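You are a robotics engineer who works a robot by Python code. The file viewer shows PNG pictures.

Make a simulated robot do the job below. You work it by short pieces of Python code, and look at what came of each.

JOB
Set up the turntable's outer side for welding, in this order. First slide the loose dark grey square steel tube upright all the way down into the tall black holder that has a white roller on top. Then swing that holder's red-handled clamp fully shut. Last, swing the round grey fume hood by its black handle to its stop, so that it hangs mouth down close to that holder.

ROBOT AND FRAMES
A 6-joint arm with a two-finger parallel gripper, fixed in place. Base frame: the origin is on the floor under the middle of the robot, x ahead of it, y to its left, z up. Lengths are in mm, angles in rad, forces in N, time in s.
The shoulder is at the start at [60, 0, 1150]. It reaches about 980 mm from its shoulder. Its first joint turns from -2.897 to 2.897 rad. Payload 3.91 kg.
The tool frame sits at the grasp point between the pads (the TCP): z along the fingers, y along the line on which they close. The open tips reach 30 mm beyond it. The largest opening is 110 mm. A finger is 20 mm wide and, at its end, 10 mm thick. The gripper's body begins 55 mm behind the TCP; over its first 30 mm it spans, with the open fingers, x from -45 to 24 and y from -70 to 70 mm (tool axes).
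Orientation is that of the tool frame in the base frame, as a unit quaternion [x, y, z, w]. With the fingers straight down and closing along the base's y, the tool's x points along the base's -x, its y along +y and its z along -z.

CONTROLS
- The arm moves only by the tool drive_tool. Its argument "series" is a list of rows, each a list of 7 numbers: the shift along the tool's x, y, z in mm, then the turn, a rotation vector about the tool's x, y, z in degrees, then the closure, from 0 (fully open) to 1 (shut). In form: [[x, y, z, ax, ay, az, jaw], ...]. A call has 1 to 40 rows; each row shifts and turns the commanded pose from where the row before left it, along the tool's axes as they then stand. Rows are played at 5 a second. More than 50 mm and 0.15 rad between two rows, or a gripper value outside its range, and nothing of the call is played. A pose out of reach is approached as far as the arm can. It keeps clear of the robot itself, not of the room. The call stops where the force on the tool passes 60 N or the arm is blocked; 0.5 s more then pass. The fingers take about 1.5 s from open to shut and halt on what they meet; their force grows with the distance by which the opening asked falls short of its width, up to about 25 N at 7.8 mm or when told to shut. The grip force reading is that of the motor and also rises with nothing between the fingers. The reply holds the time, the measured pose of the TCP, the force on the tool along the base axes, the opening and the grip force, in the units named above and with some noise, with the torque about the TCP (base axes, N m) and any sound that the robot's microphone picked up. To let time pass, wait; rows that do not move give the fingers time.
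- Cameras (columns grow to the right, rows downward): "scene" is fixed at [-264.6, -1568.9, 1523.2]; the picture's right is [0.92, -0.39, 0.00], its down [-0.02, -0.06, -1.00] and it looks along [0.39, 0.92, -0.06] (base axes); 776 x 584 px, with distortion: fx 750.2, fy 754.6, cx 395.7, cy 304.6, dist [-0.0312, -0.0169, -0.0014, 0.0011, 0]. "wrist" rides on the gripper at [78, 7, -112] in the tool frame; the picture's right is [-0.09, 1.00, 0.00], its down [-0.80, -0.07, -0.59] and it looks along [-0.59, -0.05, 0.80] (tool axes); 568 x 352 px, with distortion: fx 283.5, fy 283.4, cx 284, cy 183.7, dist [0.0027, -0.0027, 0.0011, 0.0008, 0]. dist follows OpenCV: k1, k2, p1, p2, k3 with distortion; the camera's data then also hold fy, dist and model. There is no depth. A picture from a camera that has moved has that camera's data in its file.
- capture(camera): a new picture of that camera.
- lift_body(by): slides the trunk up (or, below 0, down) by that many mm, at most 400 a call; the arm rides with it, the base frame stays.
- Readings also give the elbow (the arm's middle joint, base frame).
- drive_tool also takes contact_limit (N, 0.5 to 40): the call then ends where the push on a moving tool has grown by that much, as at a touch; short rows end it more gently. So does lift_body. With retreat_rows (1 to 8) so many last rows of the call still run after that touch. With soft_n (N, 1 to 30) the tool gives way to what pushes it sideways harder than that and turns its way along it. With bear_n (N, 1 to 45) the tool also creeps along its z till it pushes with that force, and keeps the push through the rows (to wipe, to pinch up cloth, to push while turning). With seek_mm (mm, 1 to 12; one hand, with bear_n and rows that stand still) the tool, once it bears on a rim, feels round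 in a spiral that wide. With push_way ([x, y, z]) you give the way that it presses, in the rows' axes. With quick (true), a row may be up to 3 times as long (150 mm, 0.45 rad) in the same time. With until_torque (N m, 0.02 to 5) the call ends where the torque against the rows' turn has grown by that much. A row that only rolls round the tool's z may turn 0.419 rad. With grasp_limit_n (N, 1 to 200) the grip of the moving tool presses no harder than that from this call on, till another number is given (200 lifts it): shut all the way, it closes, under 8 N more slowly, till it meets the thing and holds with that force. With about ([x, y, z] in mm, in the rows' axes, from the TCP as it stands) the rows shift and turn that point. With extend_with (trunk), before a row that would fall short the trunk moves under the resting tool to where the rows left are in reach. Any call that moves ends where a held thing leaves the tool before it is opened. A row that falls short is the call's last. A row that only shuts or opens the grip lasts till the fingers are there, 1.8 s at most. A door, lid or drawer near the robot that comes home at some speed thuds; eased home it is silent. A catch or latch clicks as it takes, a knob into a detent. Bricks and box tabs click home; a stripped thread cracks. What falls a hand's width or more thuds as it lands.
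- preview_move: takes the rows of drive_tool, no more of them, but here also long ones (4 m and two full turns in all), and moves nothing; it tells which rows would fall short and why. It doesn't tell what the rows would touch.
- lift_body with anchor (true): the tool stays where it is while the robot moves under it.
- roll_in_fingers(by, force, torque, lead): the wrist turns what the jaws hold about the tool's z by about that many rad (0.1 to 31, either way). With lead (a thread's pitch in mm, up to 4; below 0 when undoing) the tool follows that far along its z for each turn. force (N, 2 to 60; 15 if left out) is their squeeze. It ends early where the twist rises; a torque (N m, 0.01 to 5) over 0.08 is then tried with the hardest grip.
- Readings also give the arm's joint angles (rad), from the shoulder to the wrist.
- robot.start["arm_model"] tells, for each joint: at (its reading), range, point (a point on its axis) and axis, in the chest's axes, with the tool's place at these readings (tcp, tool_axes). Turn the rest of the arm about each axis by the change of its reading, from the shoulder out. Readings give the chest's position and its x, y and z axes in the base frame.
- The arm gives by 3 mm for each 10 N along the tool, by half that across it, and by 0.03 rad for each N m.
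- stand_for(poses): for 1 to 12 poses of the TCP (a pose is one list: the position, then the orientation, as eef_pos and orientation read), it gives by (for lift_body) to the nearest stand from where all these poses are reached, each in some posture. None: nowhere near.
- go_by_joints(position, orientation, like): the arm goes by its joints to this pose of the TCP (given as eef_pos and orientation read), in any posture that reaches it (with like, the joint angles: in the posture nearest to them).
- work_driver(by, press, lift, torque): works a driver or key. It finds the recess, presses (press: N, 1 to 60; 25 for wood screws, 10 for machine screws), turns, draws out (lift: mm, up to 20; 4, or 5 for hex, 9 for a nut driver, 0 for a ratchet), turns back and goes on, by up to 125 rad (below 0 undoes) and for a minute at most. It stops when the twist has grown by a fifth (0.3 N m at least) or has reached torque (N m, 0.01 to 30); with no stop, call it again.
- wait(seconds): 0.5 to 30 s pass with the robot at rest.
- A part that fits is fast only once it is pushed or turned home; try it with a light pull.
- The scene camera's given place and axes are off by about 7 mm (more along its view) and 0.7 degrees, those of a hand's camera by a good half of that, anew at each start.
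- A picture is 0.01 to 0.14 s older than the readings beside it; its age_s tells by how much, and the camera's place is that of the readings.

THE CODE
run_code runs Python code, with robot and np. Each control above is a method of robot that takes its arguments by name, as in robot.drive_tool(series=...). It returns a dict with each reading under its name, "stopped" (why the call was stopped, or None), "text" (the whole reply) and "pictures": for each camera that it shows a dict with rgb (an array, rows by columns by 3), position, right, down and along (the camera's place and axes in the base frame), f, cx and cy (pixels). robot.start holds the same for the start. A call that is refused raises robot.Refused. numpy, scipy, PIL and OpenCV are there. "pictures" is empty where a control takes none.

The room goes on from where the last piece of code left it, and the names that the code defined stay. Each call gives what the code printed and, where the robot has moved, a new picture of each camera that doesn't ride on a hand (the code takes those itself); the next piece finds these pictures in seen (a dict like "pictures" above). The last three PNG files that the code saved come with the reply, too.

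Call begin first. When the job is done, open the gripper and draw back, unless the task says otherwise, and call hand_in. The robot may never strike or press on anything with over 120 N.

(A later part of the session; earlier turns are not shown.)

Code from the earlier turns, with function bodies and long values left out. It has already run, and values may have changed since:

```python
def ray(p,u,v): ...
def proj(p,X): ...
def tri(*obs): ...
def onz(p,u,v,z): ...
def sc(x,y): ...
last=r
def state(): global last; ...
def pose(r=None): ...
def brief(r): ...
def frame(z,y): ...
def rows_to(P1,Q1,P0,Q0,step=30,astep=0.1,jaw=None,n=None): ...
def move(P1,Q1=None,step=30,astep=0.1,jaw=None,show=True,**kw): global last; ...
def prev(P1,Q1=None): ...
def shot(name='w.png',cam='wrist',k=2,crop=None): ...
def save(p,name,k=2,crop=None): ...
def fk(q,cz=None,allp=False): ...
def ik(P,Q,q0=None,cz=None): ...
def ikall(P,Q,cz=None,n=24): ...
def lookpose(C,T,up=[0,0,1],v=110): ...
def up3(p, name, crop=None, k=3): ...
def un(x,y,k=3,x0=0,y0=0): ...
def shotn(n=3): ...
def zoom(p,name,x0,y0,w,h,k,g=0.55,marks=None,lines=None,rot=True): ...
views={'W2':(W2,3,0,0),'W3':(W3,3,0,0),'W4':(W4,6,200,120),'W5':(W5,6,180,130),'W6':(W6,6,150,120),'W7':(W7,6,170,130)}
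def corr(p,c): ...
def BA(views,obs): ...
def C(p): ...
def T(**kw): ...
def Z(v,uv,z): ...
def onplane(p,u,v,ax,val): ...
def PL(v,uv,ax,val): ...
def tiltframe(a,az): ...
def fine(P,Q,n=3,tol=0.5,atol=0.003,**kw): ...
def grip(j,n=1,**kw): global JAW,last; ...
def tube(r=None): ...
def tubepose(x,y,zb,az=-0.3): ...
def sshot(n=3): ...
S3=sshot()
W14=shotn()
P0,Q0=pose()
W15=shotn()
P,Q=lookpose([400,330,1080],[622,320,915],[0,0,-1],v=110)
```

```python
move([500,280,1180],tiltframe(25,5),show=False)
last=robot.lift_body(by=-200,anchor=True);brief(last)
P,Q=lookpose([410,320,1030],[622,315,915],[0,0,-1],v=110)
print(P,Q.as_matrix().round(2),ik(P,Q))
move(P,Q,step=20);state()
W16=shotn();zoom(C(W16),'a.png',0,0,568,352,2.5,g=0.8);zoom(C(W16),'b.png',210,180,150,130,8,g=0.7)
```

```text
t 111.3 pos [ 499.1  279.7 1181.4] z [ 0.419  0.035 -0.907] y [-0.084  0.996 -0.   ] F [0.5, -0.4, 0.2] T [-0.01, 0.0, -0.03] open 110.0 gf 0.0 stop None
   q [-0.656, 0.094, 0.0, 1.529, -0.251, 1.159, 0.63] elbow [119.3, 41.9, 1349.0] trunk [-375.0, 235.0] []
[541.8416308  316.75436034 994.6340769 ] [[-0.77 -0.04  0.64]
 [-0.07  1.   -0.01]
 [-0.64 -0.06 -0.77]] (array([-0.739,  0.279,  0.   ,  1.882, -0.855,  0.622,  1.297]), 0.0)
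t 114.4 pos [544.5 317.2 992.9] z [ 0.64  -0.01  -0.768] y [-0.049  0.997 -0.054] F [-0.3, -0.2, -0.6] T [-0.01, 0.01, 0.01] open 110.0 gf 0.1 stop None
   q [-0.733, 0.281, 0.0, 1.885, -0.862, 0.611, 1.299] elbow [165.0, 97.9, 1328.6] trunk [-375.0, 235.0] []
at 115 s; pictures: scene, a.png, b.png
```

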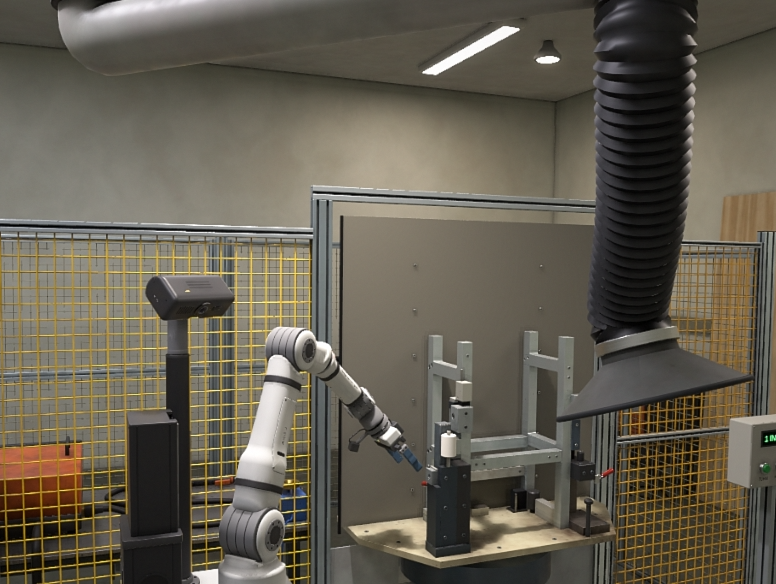

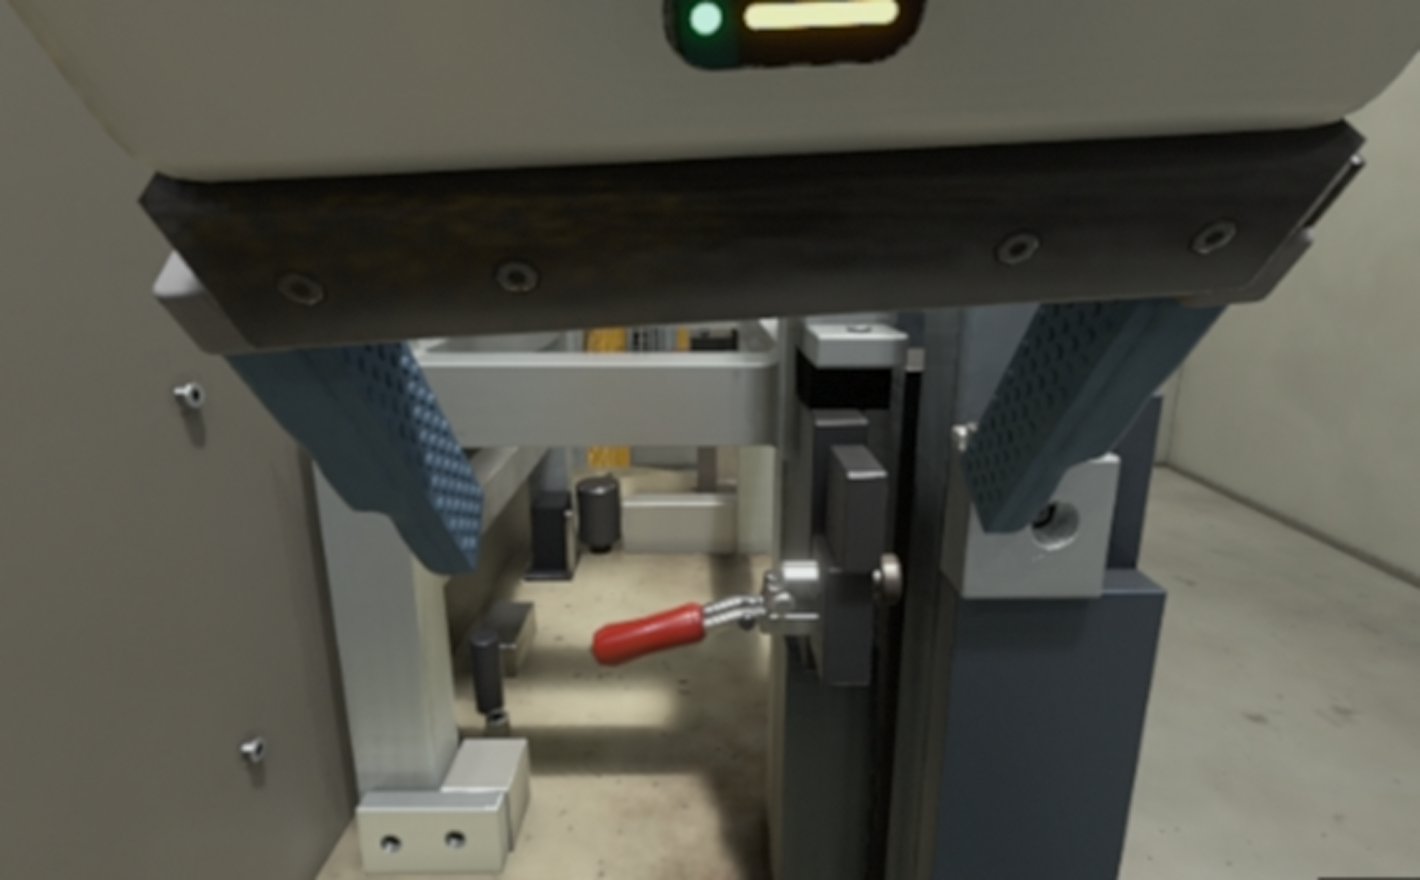

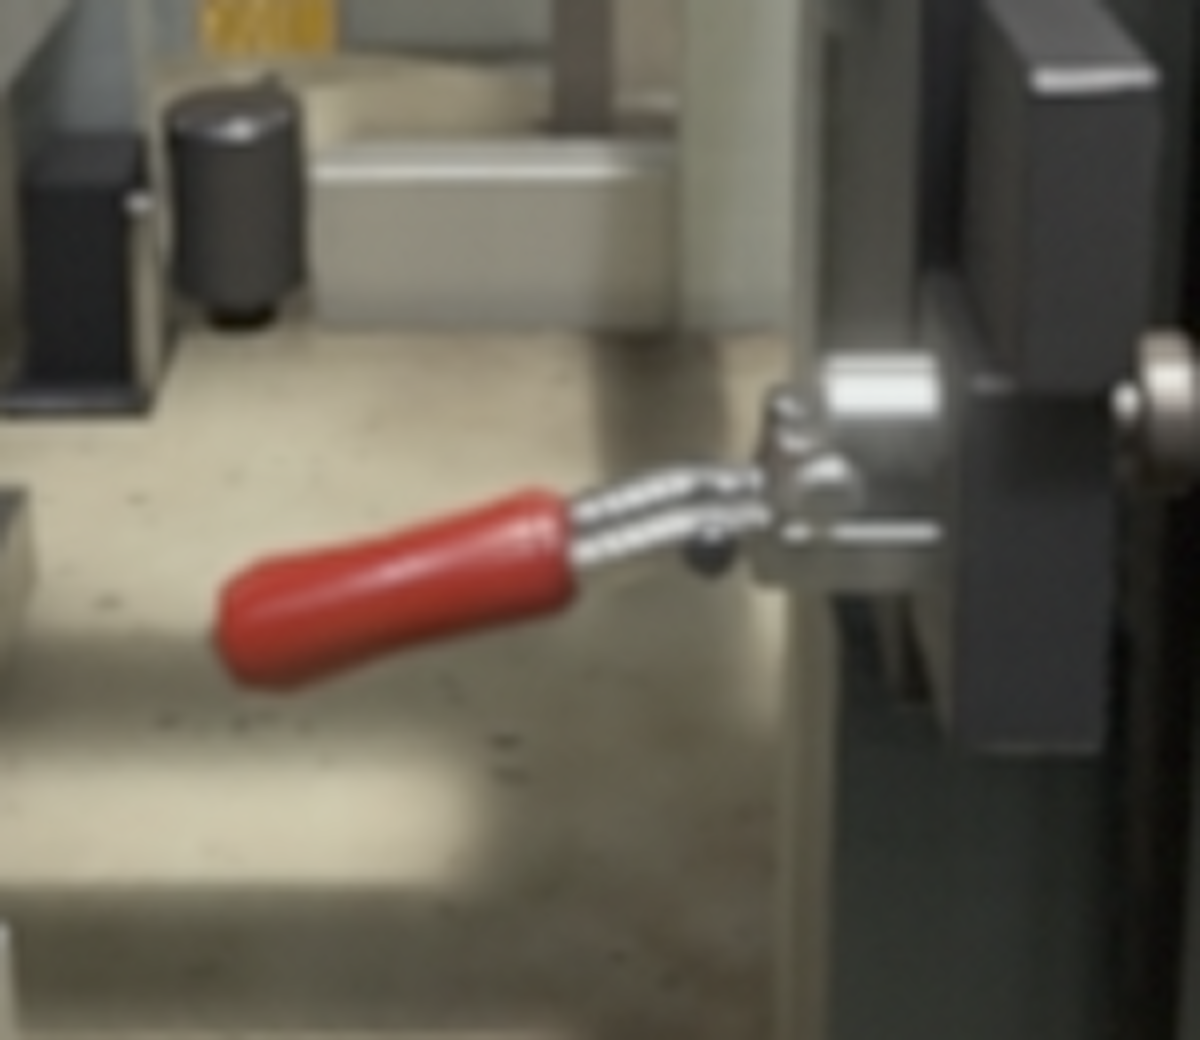

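```python
views['W16']=(W16,8,210,180)
print('tip',T(W16=(255,630),W4=(112,1143),W6=(535,450)))
print('start',T(W16=(570,545),W4=(236,1018),W6=(597,508)))
for n,uv,x in [('pivot',(825,487),614),('pin2',(708,552),614),('pin3',(790,405),620),('pad',(1190,400),622),('tipend',(215,630),622)]: print(n,PL('W16',uv,0,x))
JAW=0.3
P,Q=lookpose([462,340,935],[622,310,918],[0,0,-1],v=70)
print(P,Q.as_matrix().round(2),ik(P,Q), P+Q.apply([0,0,30]))
prev(P,Q)
```

```text
tip (array([623.4, 353.8, 899.5]), [0.6, 0.8, 1.1])
start (array([623.2, 322.3, 910. ]), [1.5, 1.5, 1.2])
pivot [614.  295.8 920.8]
pin2 [614.  307.2 913.9]
pin3 [620.  298.7 926.7]
pad [622.  258.  925.6]
tipend [622.  357.5 901.1]
[591.73750345 315.53571649 969.83069531] [[-0.36  0.15  0.92]
 [-0.02  0.98 -0.17]
 [-0.93 -0.08 -0.35]] (array([-0.797,  0.472,  0.   ,  1.939, -1.765,  0.915,  2.279]), 0.0) [619.34490388 310.3861215  959.28019235]
every row is in reach
at 115 s; pictures: scene
```

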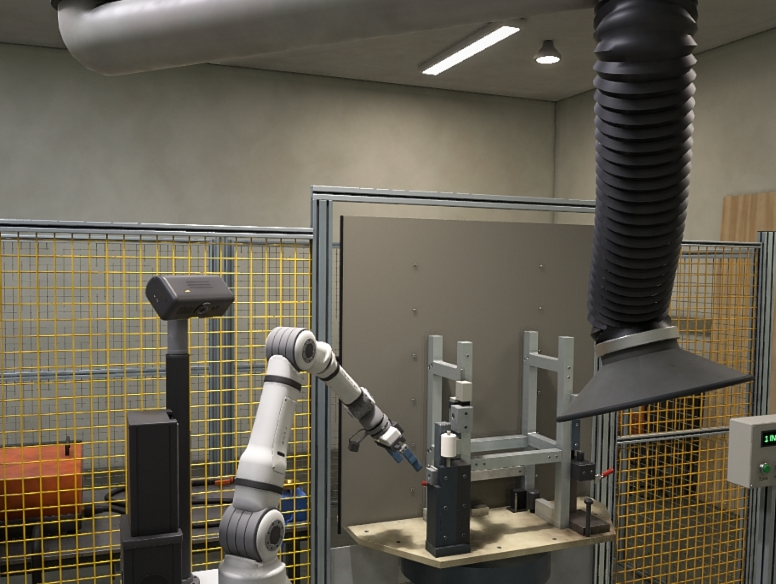

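```python
JAW=0.45
Q=tiltframe(68,-3);P=np.array([585,342,968.])
print(ik(P,Q));move(P,Q,step=10,astep=0.06,contact_limit=5);state()
W17=shotn(4);zoom(C(W17),'a.png',0,0,568,352,2.5,g=0.8);zoom(C(W17),'b.png',240,220,200,130,7,g=0.7)
```

```text
(array([-0.81 ,  0.458,  0.   ,  1.952, -1.846,  0.821,  2.376]), 0.0)
t 117.7 pos [584.9 341.5 966.5] z [ 0.927 -0.053 -0.372] y [ 0.055  0.998 -0.006] F [0.5, 0.9, -0.4] T [-0.02, -0.04, -0.01] open 60.9 gf 0.0 stop None
   q [-0.812, 0.459, 0.0, 1.951, -1.843, 0.824, 2.37] elbow [205.1, 153.1, 1294.0] trunk [-375.0, 235.0] []
at 118 s; pictures: scene, a.png, b.png
```

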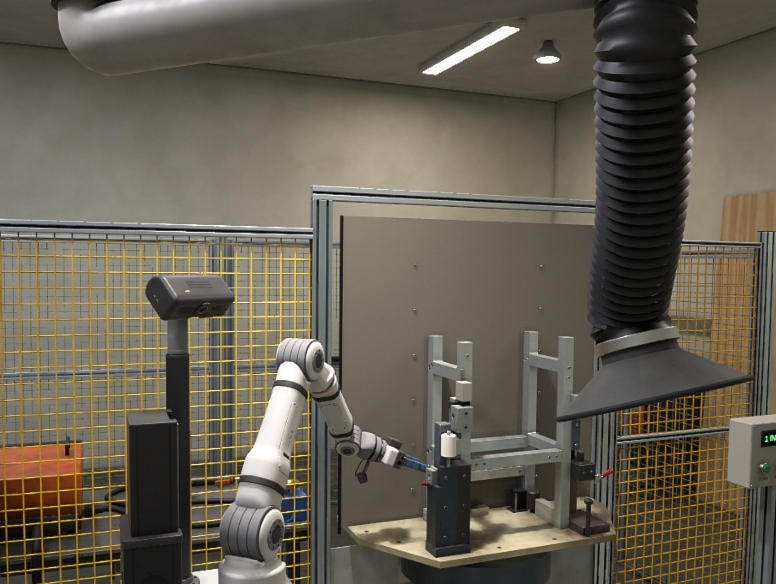

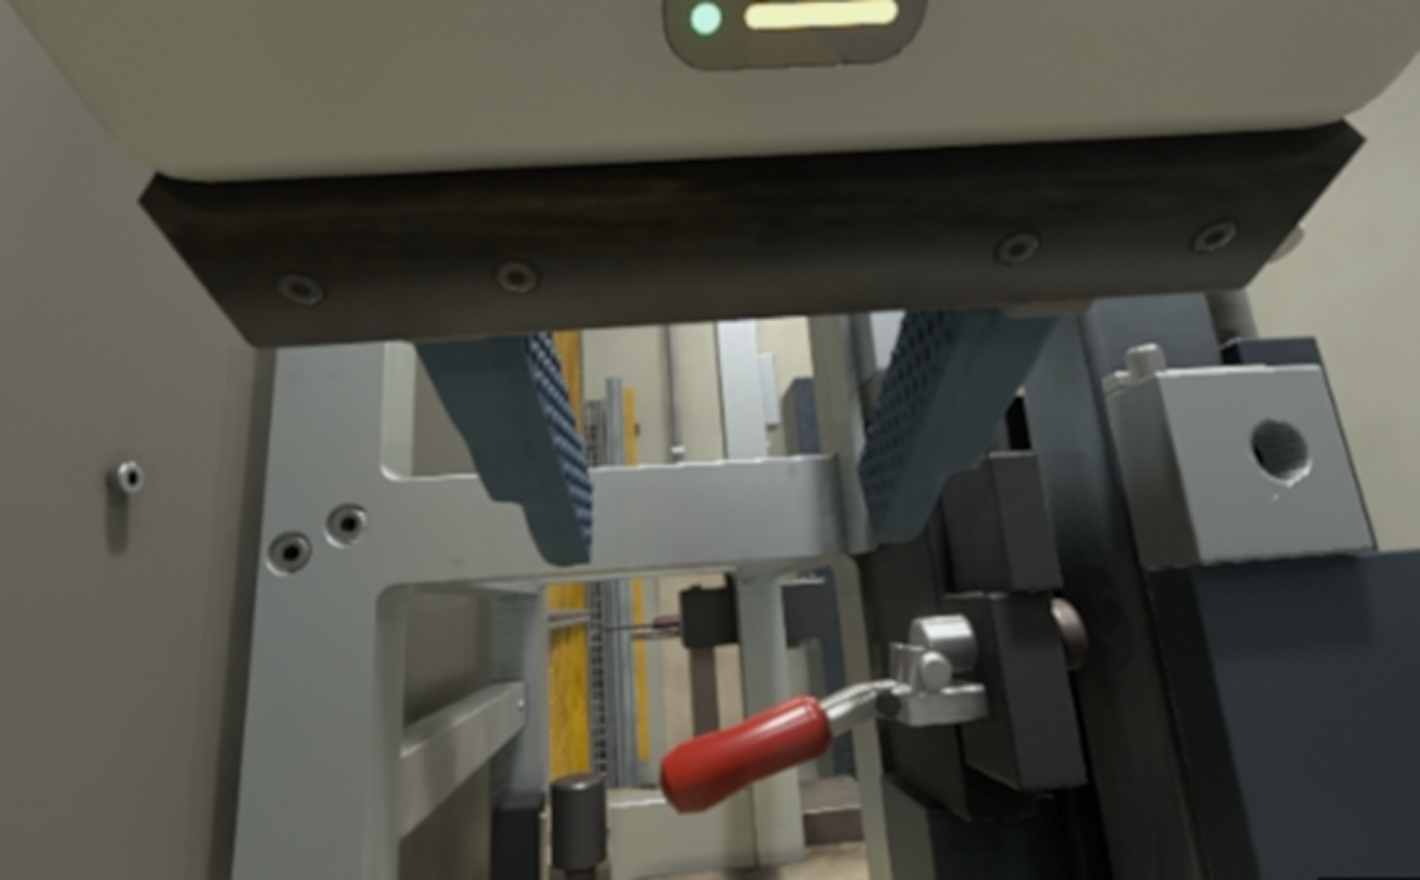

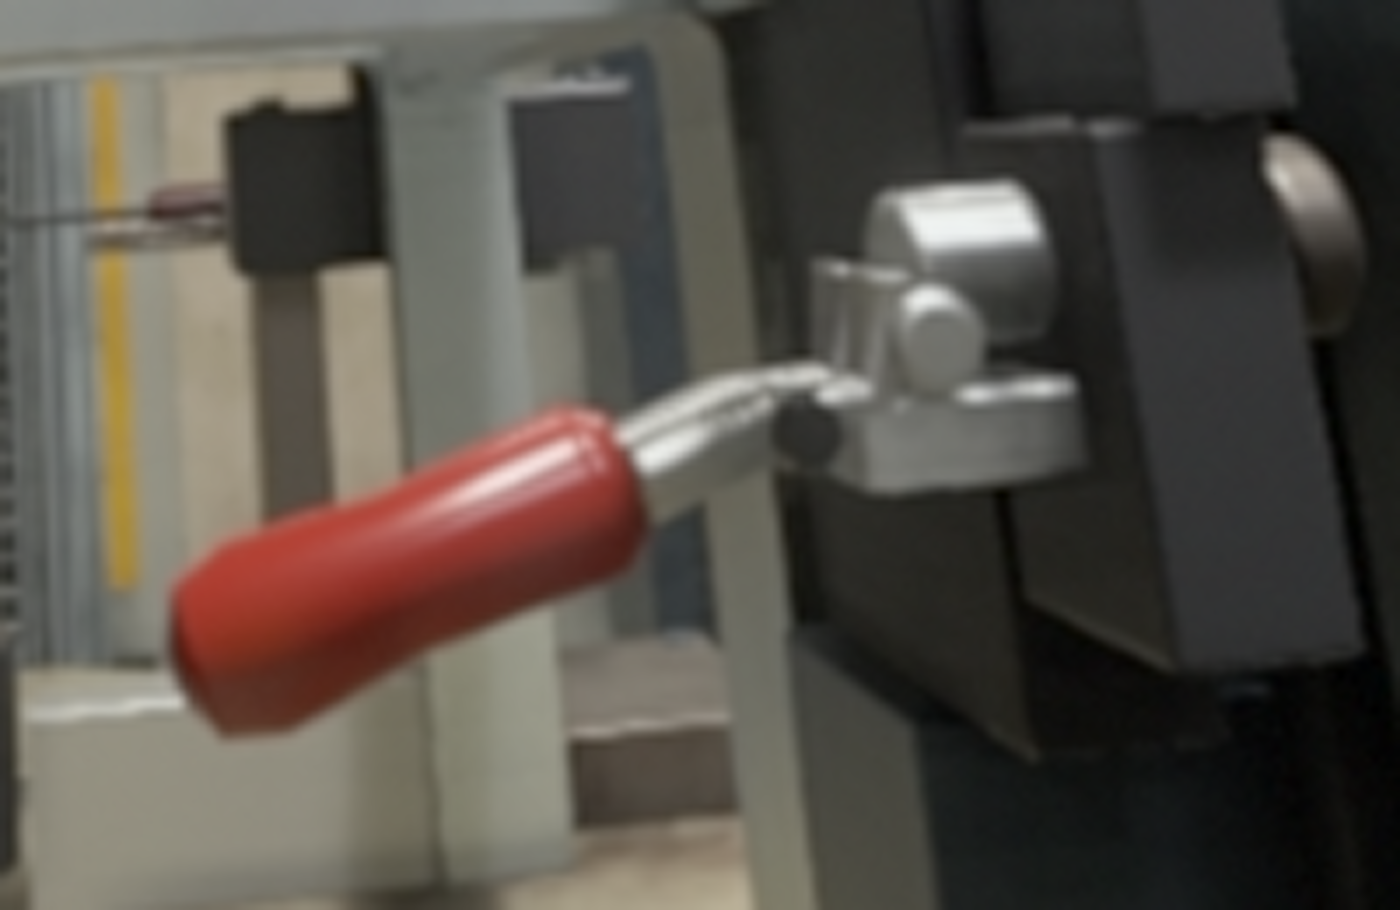

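```python
views['W17']=(W17,7,240,220)
print('pivot',T(W17=(946,338),W16=(825,487),W4=(345,935)),T(W17=(946,338),W16=(825,487)))
print('rivet',T(W17=(807,432),W16=(708,552)))
print('tip',T(W17=(250,645),W16=(272,622),W4=(122,1133),W6=(540,455)))
print('start',T(W17=(612,478),W16=(560,548),W4=(232,1022),W6=(594,505)))
print([PL('W17',uv,0,623) for uv in [(225,545),(285,735),(555,405),(635,565),(170,650)]])
PIV=np.array([623,296,921.])
def cpose(th,gap=0,r=54,x=607):
    t=np.radians(th);u=np.array([0,np.cos(t),np.sin(t)]);n=np.array([0,-np.sin(t),np.cos(t)])
    P=PIV+r*u-(17+gap)*n;P[0]=x
    return P,frame([1,0,0],-u)
for cz in (950,850,750):
    q=np.array([-0.8,0.5,0,1.9,-1.9,1.0,-1.0])
    for th in(-20,10,40,70,100):
        q,e=ik(*cpose(th),q,cz);print(cz,th,q,e)
```

```text
pivot (array([620.2, 295.5, 918.2]), [1.7, 0.8, 2.2]) (array([616.4, 295.4, 919.5]), [0.1, 0.1])
rivet (array([615.8, 307.5, 913.2]), [0.5, 0.5])
tip (array([623.4, 351.8, 900.4]), [0.8, 0.6, 0.4, 1.5])
start (array([622.8, 323.1, 910.2]), [0.7, 1.4, 1.8, 1.2])
[array([623. , 354. , 908.1]), array([623. , 350.3, 894.1]), array([623. , 326.4, 916.2]), array([623. , 321.2, 903.6]), array([623. , 358.8, 900.9])]
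950 -20 [-0.784  0.765  0.     1.977 -2.317  1.292 -0.639] 0.0
950 10 [-0.8    0.716  0.     1.96  -2.285  1.253 -0.171] 0.0
950 40 [-0.795  0.651  0.     1.974 -2.277  1.217  0.313] 0.0
950 70 [-0.768  0.584  0.     2.015 -2.296  1.19   0.824] 0.0
950 100 [-0.726  0.532  0.     2.073 -2.34   1.178  1.369] 0.0
850 -20 [-0.784  0.554  0.     1.987 -2.262  1.159 -0.8  ] 0.0
850 10 [-0.8    0.517  0.     1.951 -2.22   1.121 -0.345] 0.0
850 40 [-0.795  0.461  0.     1.945 -2.2    1.081  0.125] 0.0
850 70 [-0.768  0.398  0.     1.969 -2.208  1.044  0.625] 0.0
850 100 [-0.726  0.344  0.     2.019 -2.247  1.018  1.166] 0.0
750 -20 [-0.784  0.381  0.     1.928 -2.164  1.019 -1.009] 0.0
750 10 [-0.8    0.359  0.     1.874 -2.109  0.989 -0.569] 0.0
750 40 [-0.795  0.317  0.     1.848 -2.073  0.952 -0.114] 0.0
750 70 [-0.768  0.262  0.     1.857 -2.066  0.91   0.373] 0.0
750 100 [-0.726  0.209  0.     1.898 -2.093  0.872  0.905] 0.0
at 118 s; pictures: none, as the robot has not moved
```

```python
PIV=np.array([623,295.5,919.5])
P0,Q0=pose()
JAW=1.0
move([530,342,960],Q0,step=15,show=False)
move([530,342,940],cpose(150)[1],astep=0.12,show=False)
move([530,342,915],cpose(70)[1],astep=0.12,show=False)
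P,Q=cpose(-19,gap=8,x=530)
move(P,Q,astep=0.12);state()
P,Q=cpose(-19,gap=8,x=607)
move(P,Q,step=8,contact_limit=4);state();brief(last)
W18=shotn();zoom(C(W18),'a.png',0,0,568,352,2.5,g=0.8,rot=False)
```

```text
t 126.8 pos [528.1 335.9 878.2] z [1.    0.002 0.004] y [ 0.001 -0.947  0.322] F [-0.6, -0.4, 0.4] T [0.0, -0.01, 0.0] open 0.0 gf 13.3 stop None
   q [-0.908, 0.731, 0.0, 2.152, -2.225, 1.415, -0.532] elbow [240.7, 233.4, 1224.6] trunk [-375.0, 235.0] []
t 131.1 pos [606.6 340.5 877.8] z [ 1.    -0.004 -0.001] y [-0.004 -0.945  0.328] F [-0.4, -0.9, -0.2] T [-0.03, -0.05, 0.01] open 0.0 gf 14.1 stop None
   q [-0.782, 0.789, 0.0, 1.972, -2.318, 1.306, -0.611] elbow [280.1, 218.0, 1207.9] trunk [-375.0, 235.0] []
t 131.6 pos [606.4 340.7 877.9] z [ 1.    -0.004 -0.001] y [-0.004 -0.945  0.328] F [-0.5, 0.8, 0.4] T [-0.01, -0.02, 0.0] open 0.0 gf 13.7 stop None
   q [-0.782, 0.789, 0.0, 1.972, -2.318, 1.306, -0.611] elbow [280.1, 218.0, 1207.9] trunk [-375.0, 235.0] []
at 132 s; pictures: scene, a.png
```

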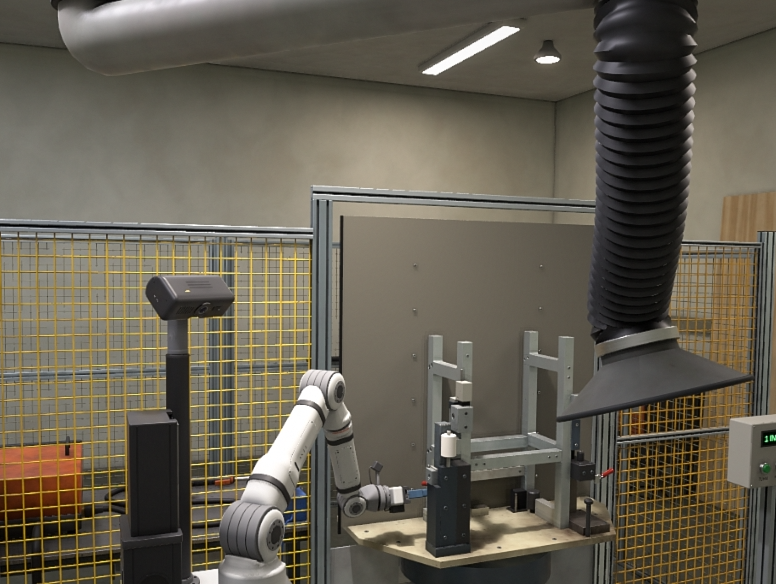

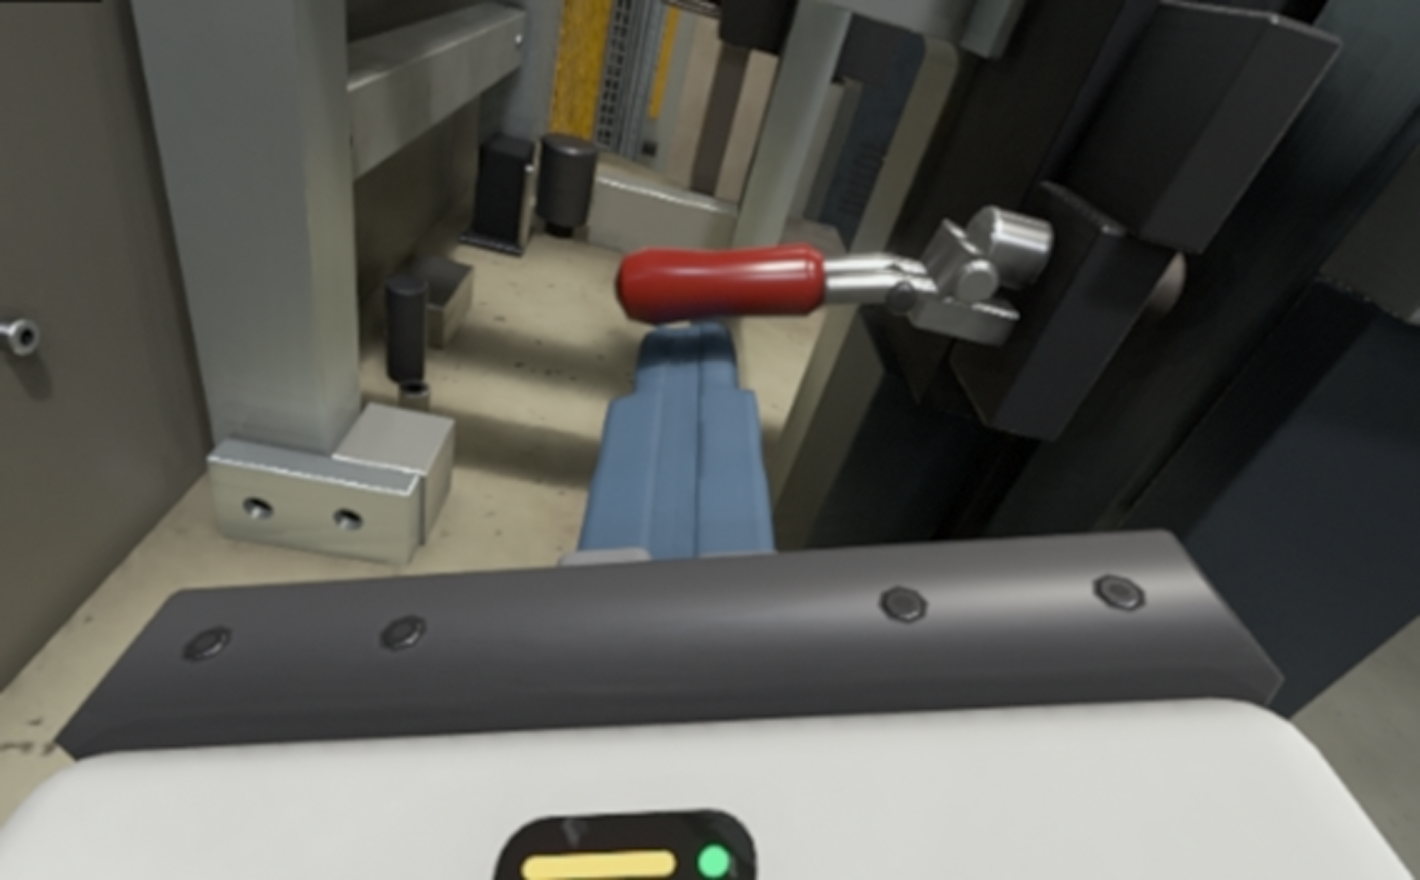

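```python
def path(poses,jaw=None,**kw):
    global last
    P0,Q0=pose();rows=[]
    for P,Q in poses:
        rows+=rows_to(P,Q,P0,Q0,step=45,astep=0.14,jaw=jaw);P0,Q0=np.array(P,float),Q
    assert len(rows)<=40
    last=robot.drive_tool(series=rows,**kw);brief(last);return last
def cang():
    P,Q=pose();d=P-PIV;return round(float(np.degrees(np.arctan2(d[2],d[1])+np.arctan2(17,54))),1),round(float(np.sqrt(max(0,d[1]**2+d[2]**2-17**2))),1)
path([cpose(-19,gap=g,x=608) for g in(6,4,2,0)]+[cpose(t,x=608) for t in range(-17,6,2)],contact_limit=8);state();brief(last);print(cang())
W19=shotn();zoom(C(W19),'a.png',150,20,400,230,3.5,g=0.8,rot=False)
```

```text
t 135.1 pos [609.3 350.  906.4] z [ 1.    -0.001 -0.004] y [-0.002 -0.996 -0.089] F [0.1, -0.9, 0.2] T [0.0, -0.01, 0.01] open 0.0 gf 13.2 stop None
   q [-0.794, 0.731, 0.0, 1.957, -2.292, 1.255, -0.246] elbow [266.8, 211.7, 1225.7] trunk [-375.0, 235.0] []
t 135.6 pos [609.4 350.  906.4] z [ 1.    -0.001 -0.003] y [-0.002 -0.996 -0.086] F [0.2, 0.0, 0.6] T [0.03, -0.05, 0.0] open 0.0 gf 13.4 stop None
   q [-0.794, 0.733, 0.0, 1.957, -2.292, 1.257, -0.246] elbow [266.8, 211.7, 1225.7] trunk [-375.0, 235.0] []
(4.0, 53.4)
at 136 s; pictures: scene, a.png
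```

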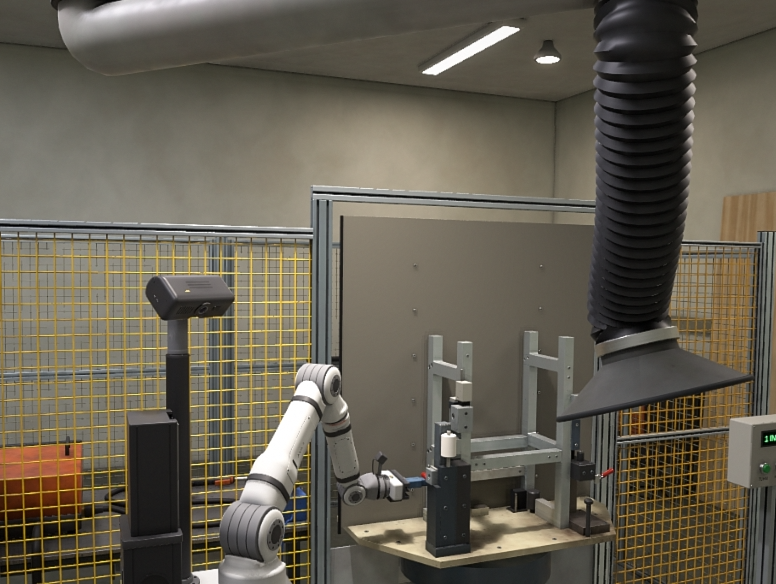

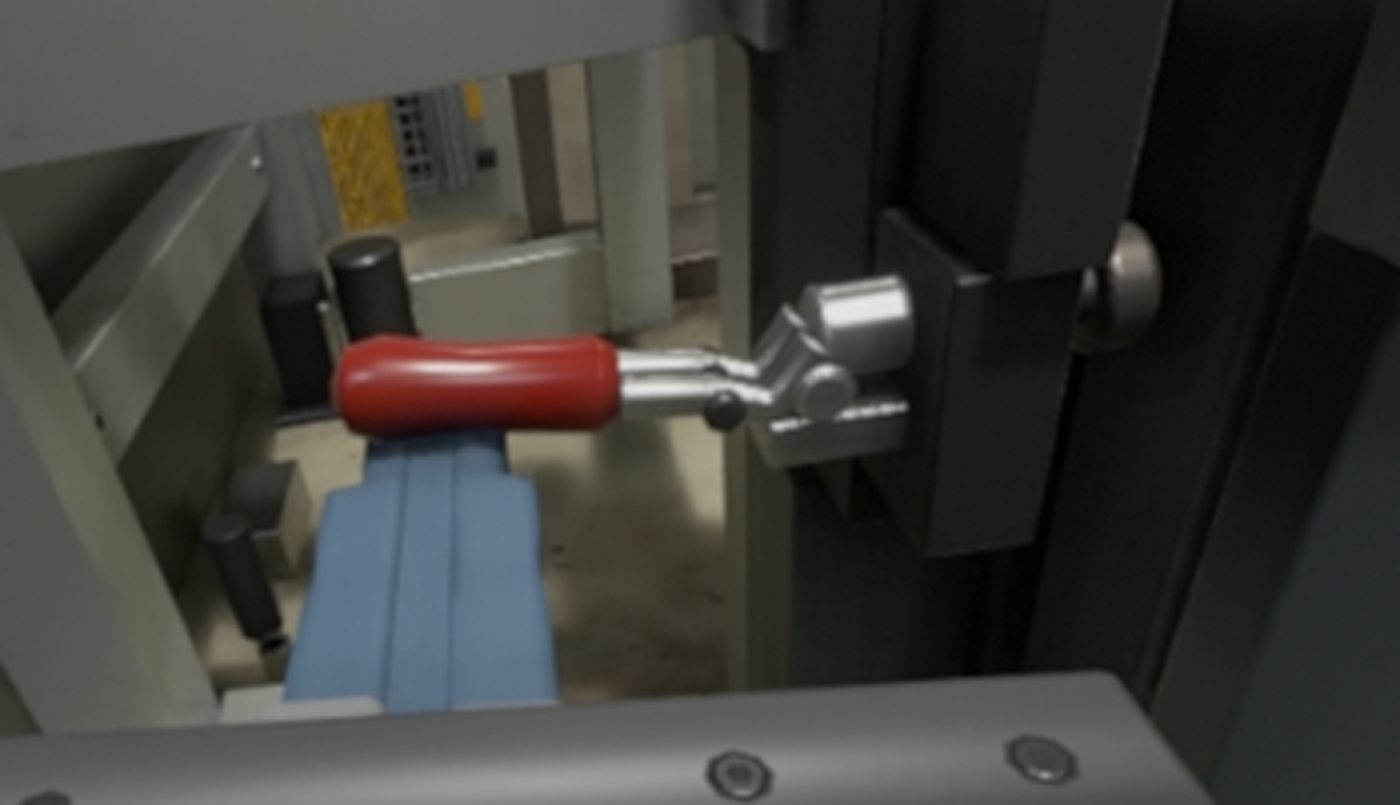

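```python
path([cpose(t,x=608) for t in np.arange(7,61,2.5)],contact_limit=10);state();brief(last);print(cang(),last['text'][-200:])
W20=shotn();zoom(C(W20),'a.png',150,20,400,230,3.5,g=0.8,rot=False)
```

```text
t 140.2 pos [608.9 346.1 950.5] z [ 1.     0.006 -0.01 ] y [-0.004 -0.639 -0.769] F [0.6, 2.7, -3.1] T [-0.01, 0.09, 0.05] open 0.0 gf 13.9 stop stopped in row 20: the force on the tool changed by as much as was asked; the commanded pose now lies on the row's line, as far along as the tool got
   q [-0.785, 0.634, 0.0, 1.983, -2.288, 1.197, 0.492] elbow [248.5, 190.5, 1253.8] trunk [-378.0, 232.0] []
t 140.7 pos [608.9 346.1 950.5] z [ 1.     0.006 -0.01 ] y [-0.004 -0.639 -0.769] F [0.1, 3.4, -2.6] T [-0.05, 0.03, 0.04] open 0.0 gf 13.9 stop None
   q [-0.785, 0.634, 0.0, 1.983, -2.288, 1.197, 0.492] elbow [248.5, 190.5, 1253.8] trunk [-378.0, 232.0] []
(49.0, 56.9) .197, 0.492]
elbow: [248.5, 190.5, 1253.8]
trunk travel left (down, up): [-378.0, 232.0]
chest position: [0.8, 0.9, 952.9]
chest axes: [[1.0, 0.0, -0.0004], [0.0, 1.0, -0.0005], [0.0004, 0.0005, 1.0]]
at 141 s; pictures: scene, a.png
```

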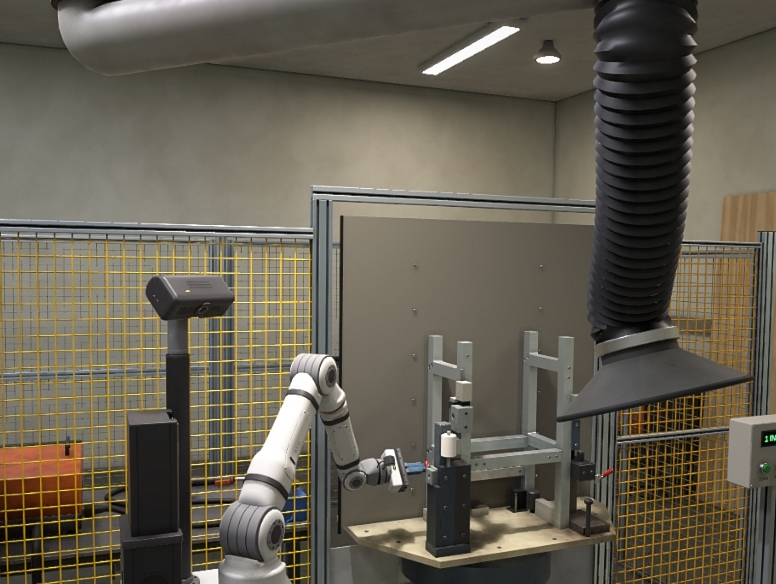

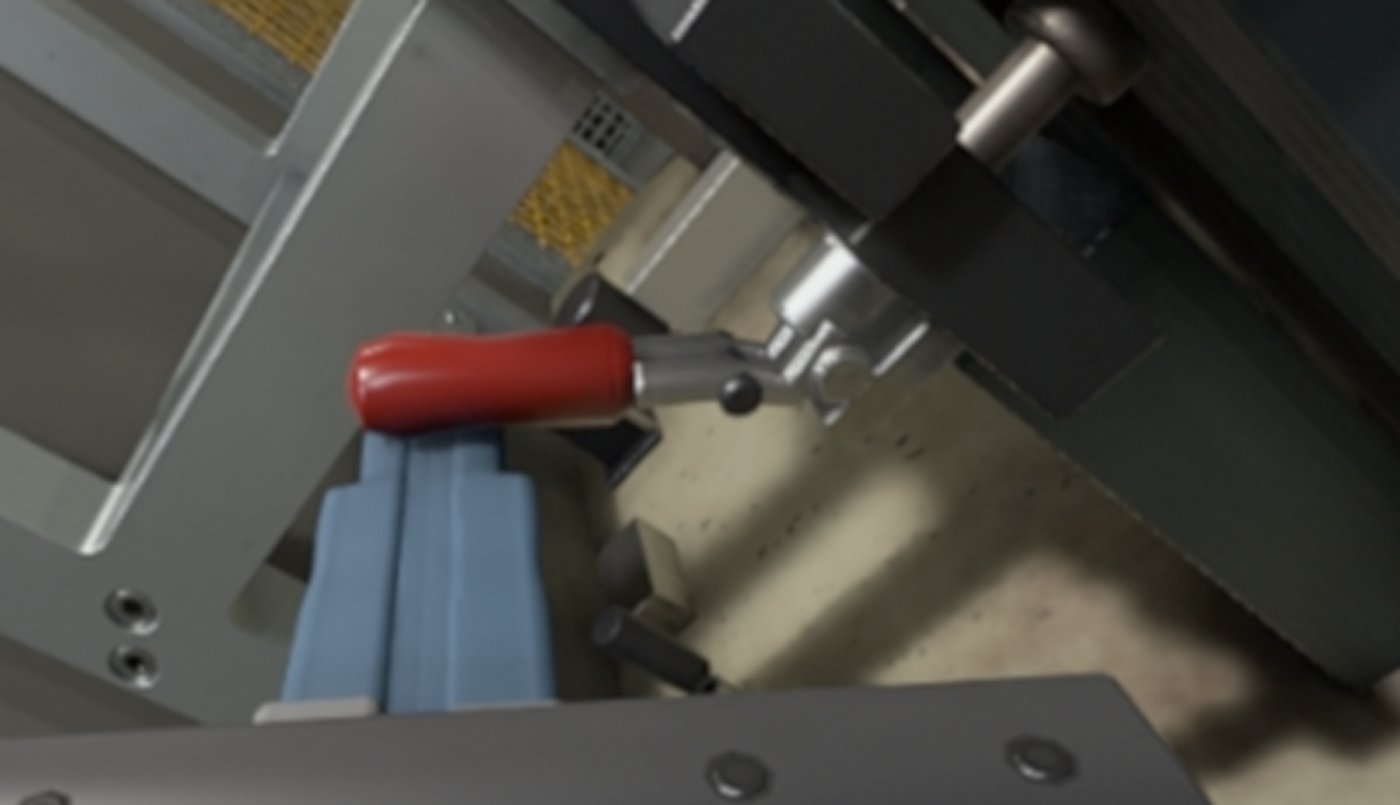

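```python
def cstep(dth,**kw):
    global last
    # turn the commanded pose about the pivot
    P,Q=pose();ab=Q.inv().apply(np.array([P[0],PIV[1],PIV[2]])-P)
    n=max(1,int(np.ceil(abs(dth)/1.5)))
    last=robot.drive_tool(series=[[0,0,0,0,0,dth/n,1.0]]*n,about=[float(a) for a in ab],**kw)
    st=last['stopped'];tx=[l for l in last['text'].split('\n') if any(w in l.lower() for w in('sound','click','hear','thud'))]
    state();P,Q=pose();F=Q.inv().apply(last['wrist_force'])
    print(cang(),'roll',round(float(np.degrees(np.arctan2(-Q.apply([0,1,0])[2],-Q.apply([0,1,0])[1]))),1),'Ftool',F.round(1),st,tx)
    return F
for i in range(6):
    F=cstep(3)
    if np.linalg.norm(F)>24:break
W21=shotn();zoom(C(W21),'a.png',150,0,400,230,3.5,g=0.8,rot=False)
```

```text
(49.3, 57.2) roll 52.9 Ftool [-8.9  0.7  2.2] None []
(49.4, 57.3) roll 56.0 Ftool [-15.7   2.5   2.7] None []
(49.8, 55.7) roll 58.6 Ftool [-23.9   5.    3.5] None []
at 144 s; pictures: scene, a.png
```

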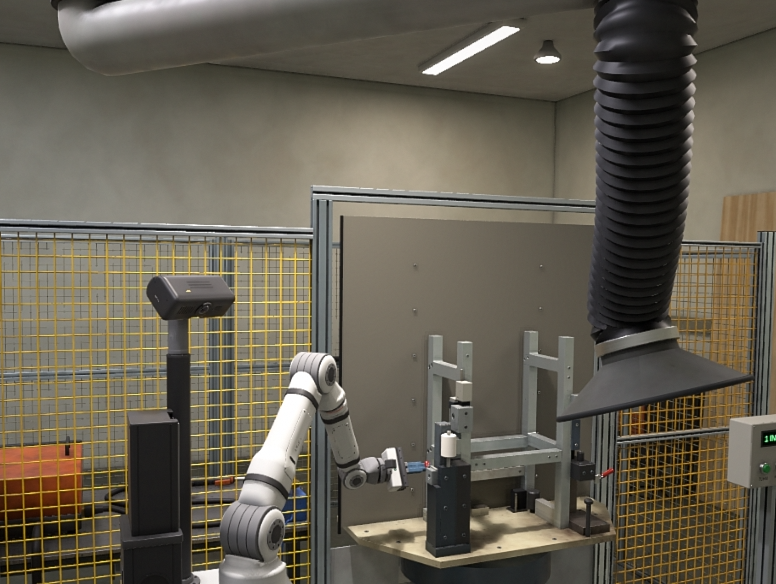

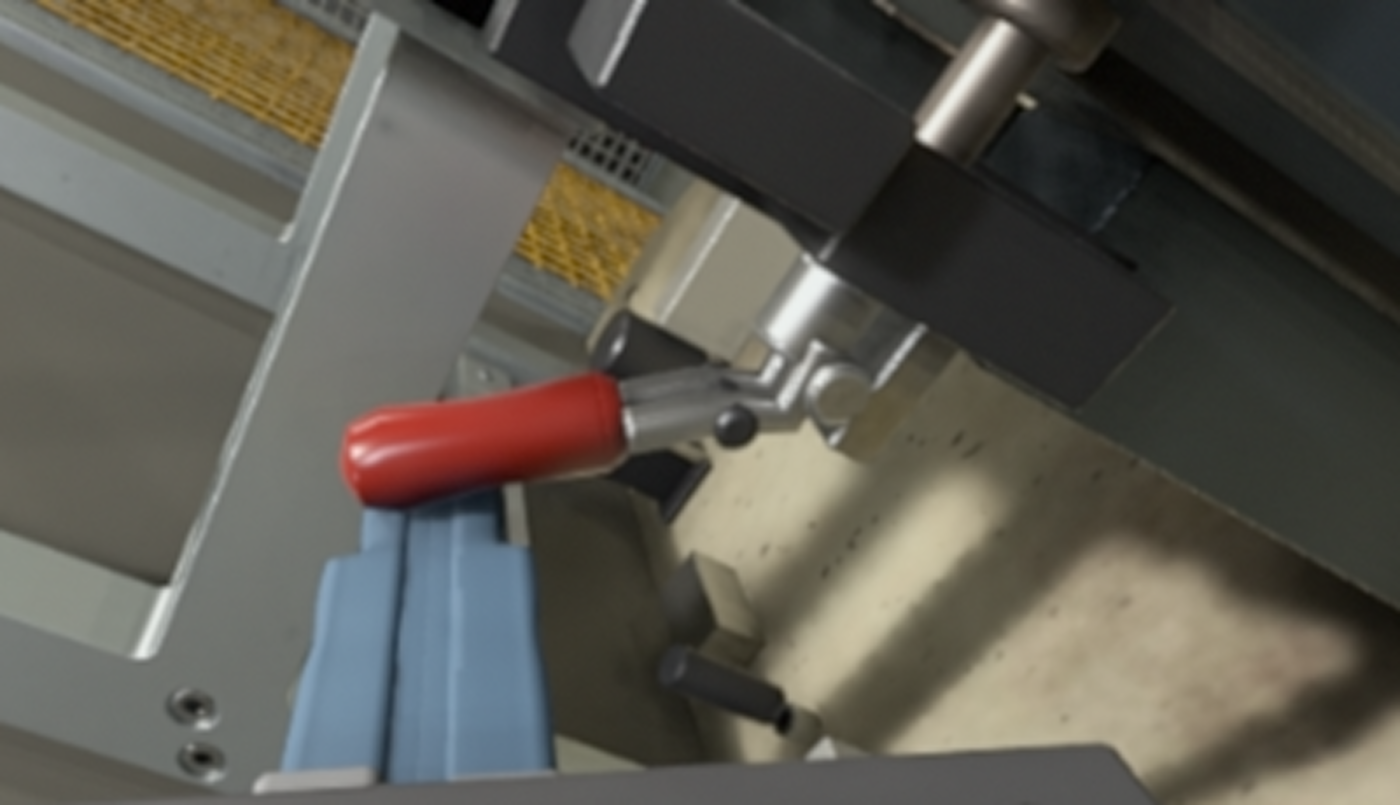

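```python
print(last['text'])
for i in range(3):cstep(-4)
P,Q=pose()
move(P+Q.apply([-8,0,0]),Q,step=4,show=False)
P,Q=pose();move([545,P[1],P[2]],Q,step=10)
JAW=0.0
P,Q=lookpose([440,275,975],[622,275,925],[0,0,1],v=80)
print(P,Q.as_matrix().round(2),ik(P,Q))
def hangle(p,uv,k,x0,y0):
    X=onplane(C(p),x0+(uv[0]+.5)/k-.5,y0+(uv[1]+.5)/k-.5,0,623);d=X-PIV;return X,np.degrees(np.arctan2(d[2],d[1])).round(1)
print(hangle(W18,(645,286),2.5,0,0),hangle(W19,(375,386),3.5,150,20),hangle(W20,(388,382),3.5,150,20),hangle(W21,(382,456),3.5,150,0))
```

```text
time_s: 144.1
eef_pos: [608.3, 344.7, 950.6]
orientation: [0.626, -0.345, 0.607, -0.347]
wrist_force: [2.9, 17.8, -16.8]
mean force: [1.91, 17.35, -16.29]
ft_torque: [-0.04, 0.24, 0.28]
opening: 0.0
grasp_force: 13.8
joint angles: [-0.782, 0.616, 0.0, 1.993, -2.295, 1.178, 0.637]
elbow: [245.8, 184.2, 1259.7]
trunk travel left (down, up): [-378.0, 232.0]
chest position: [1.8, 1.9, 953.4]
chest axes: [[1.0, 0.0, -0.0016], [0.0, 1.0, -0.0023], [0.0016, 0.0023, 1.0]]
(48.8, 56.4) roll 55.1 Ftool [-13.9   0.2   2.7] None []
(48.8, 55.3) roll 51.6 Ftool [-6.3 -0.   1.7] None []
(47.5, 55.9) roll 47.3 Ftool [0.1 0.4 0. ] None []
t 150.9 pos [544.9 352.9 941.7] z [ 1.     0.005 -0.007] y [-0.002 -0.679 -0.734] F [0.1, -0.2, 0.5] T [-0.01, 0.0, 0.03] open 0.0 gf 13.5 stop None
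   q [-0.897, 0.599, 0.0, 2.1, -2.197, 1.293, 0.469] elbow [219.4, 200.9, 1262.4] trunk [-378.0, 232.0] []
[552.74182906 275.13612938 897.97558988] [[-0.02 -0.    1.  ]
 [ 0.09 -1.   -0.  ]
 [ 1.    0.09  0.02]] (array([-0.764,  0.661,  0.   ,  2.245, -2.366,  1.42 , -0.251]), 0.0)
(array([623. , 353.3, 899.4]), np.float64(-19.2)) (array([623. , 355.7, 926.2]), np.float64(6.4)) (array([623. , 335.3, 965.2]), np.float64(48.9)) (array([623. , 335.6, 965.9]), np.float64(49.2))
at 151 s; pictures: scene
```

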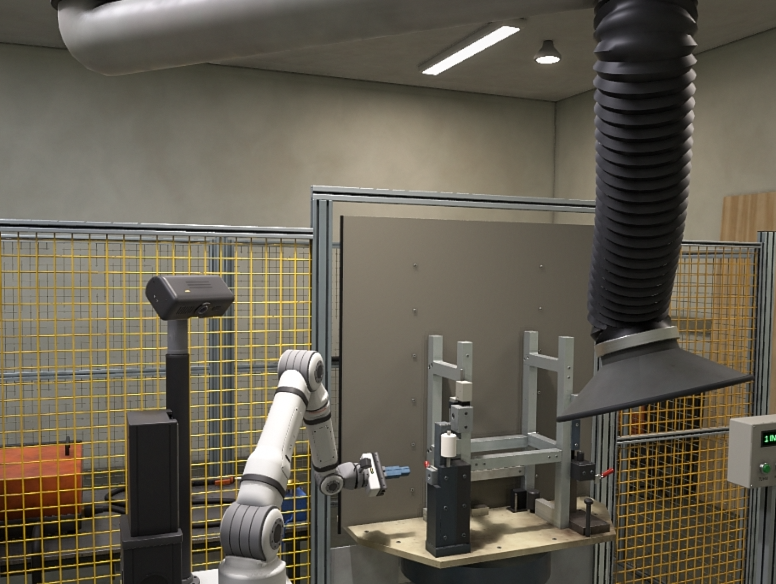

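```python
JAW=1.0
Q=frame([1,0,0.0],[0,-1,0])
move([545,330,890],Q,step=15,show=False)
move([565,280,875],Q,step=10,contact_limit=4);state()
W22=shotn(5);zoom(C(W22),'a.png',0,0,568,352,2.5,g=0.6,rot=False);zoom(C(W22),'b.png',170,0,220,130,6,g=0.5,rot=False)
print(W22['position'])
```

```text
t 155.9 pos [565.4 280.  875.3] z [1.    0.007 0.   ] y [ 0.007 -1.    -0.001] F [0.0, 0.1, 0.4] T [-0.02, -0.03, -0.01] open 0.0 gf 13.3 stop None
   q [-0.747, 0.719, 0.0, 2.206, -2.391, 1.41, -0.147] elbow [273.8, 198.1, 1229.9] trunk [-378.0, 232.0] []
[454.2 270.8 955.5]
at 156 s; pictures: scene, a.png, b.png
```

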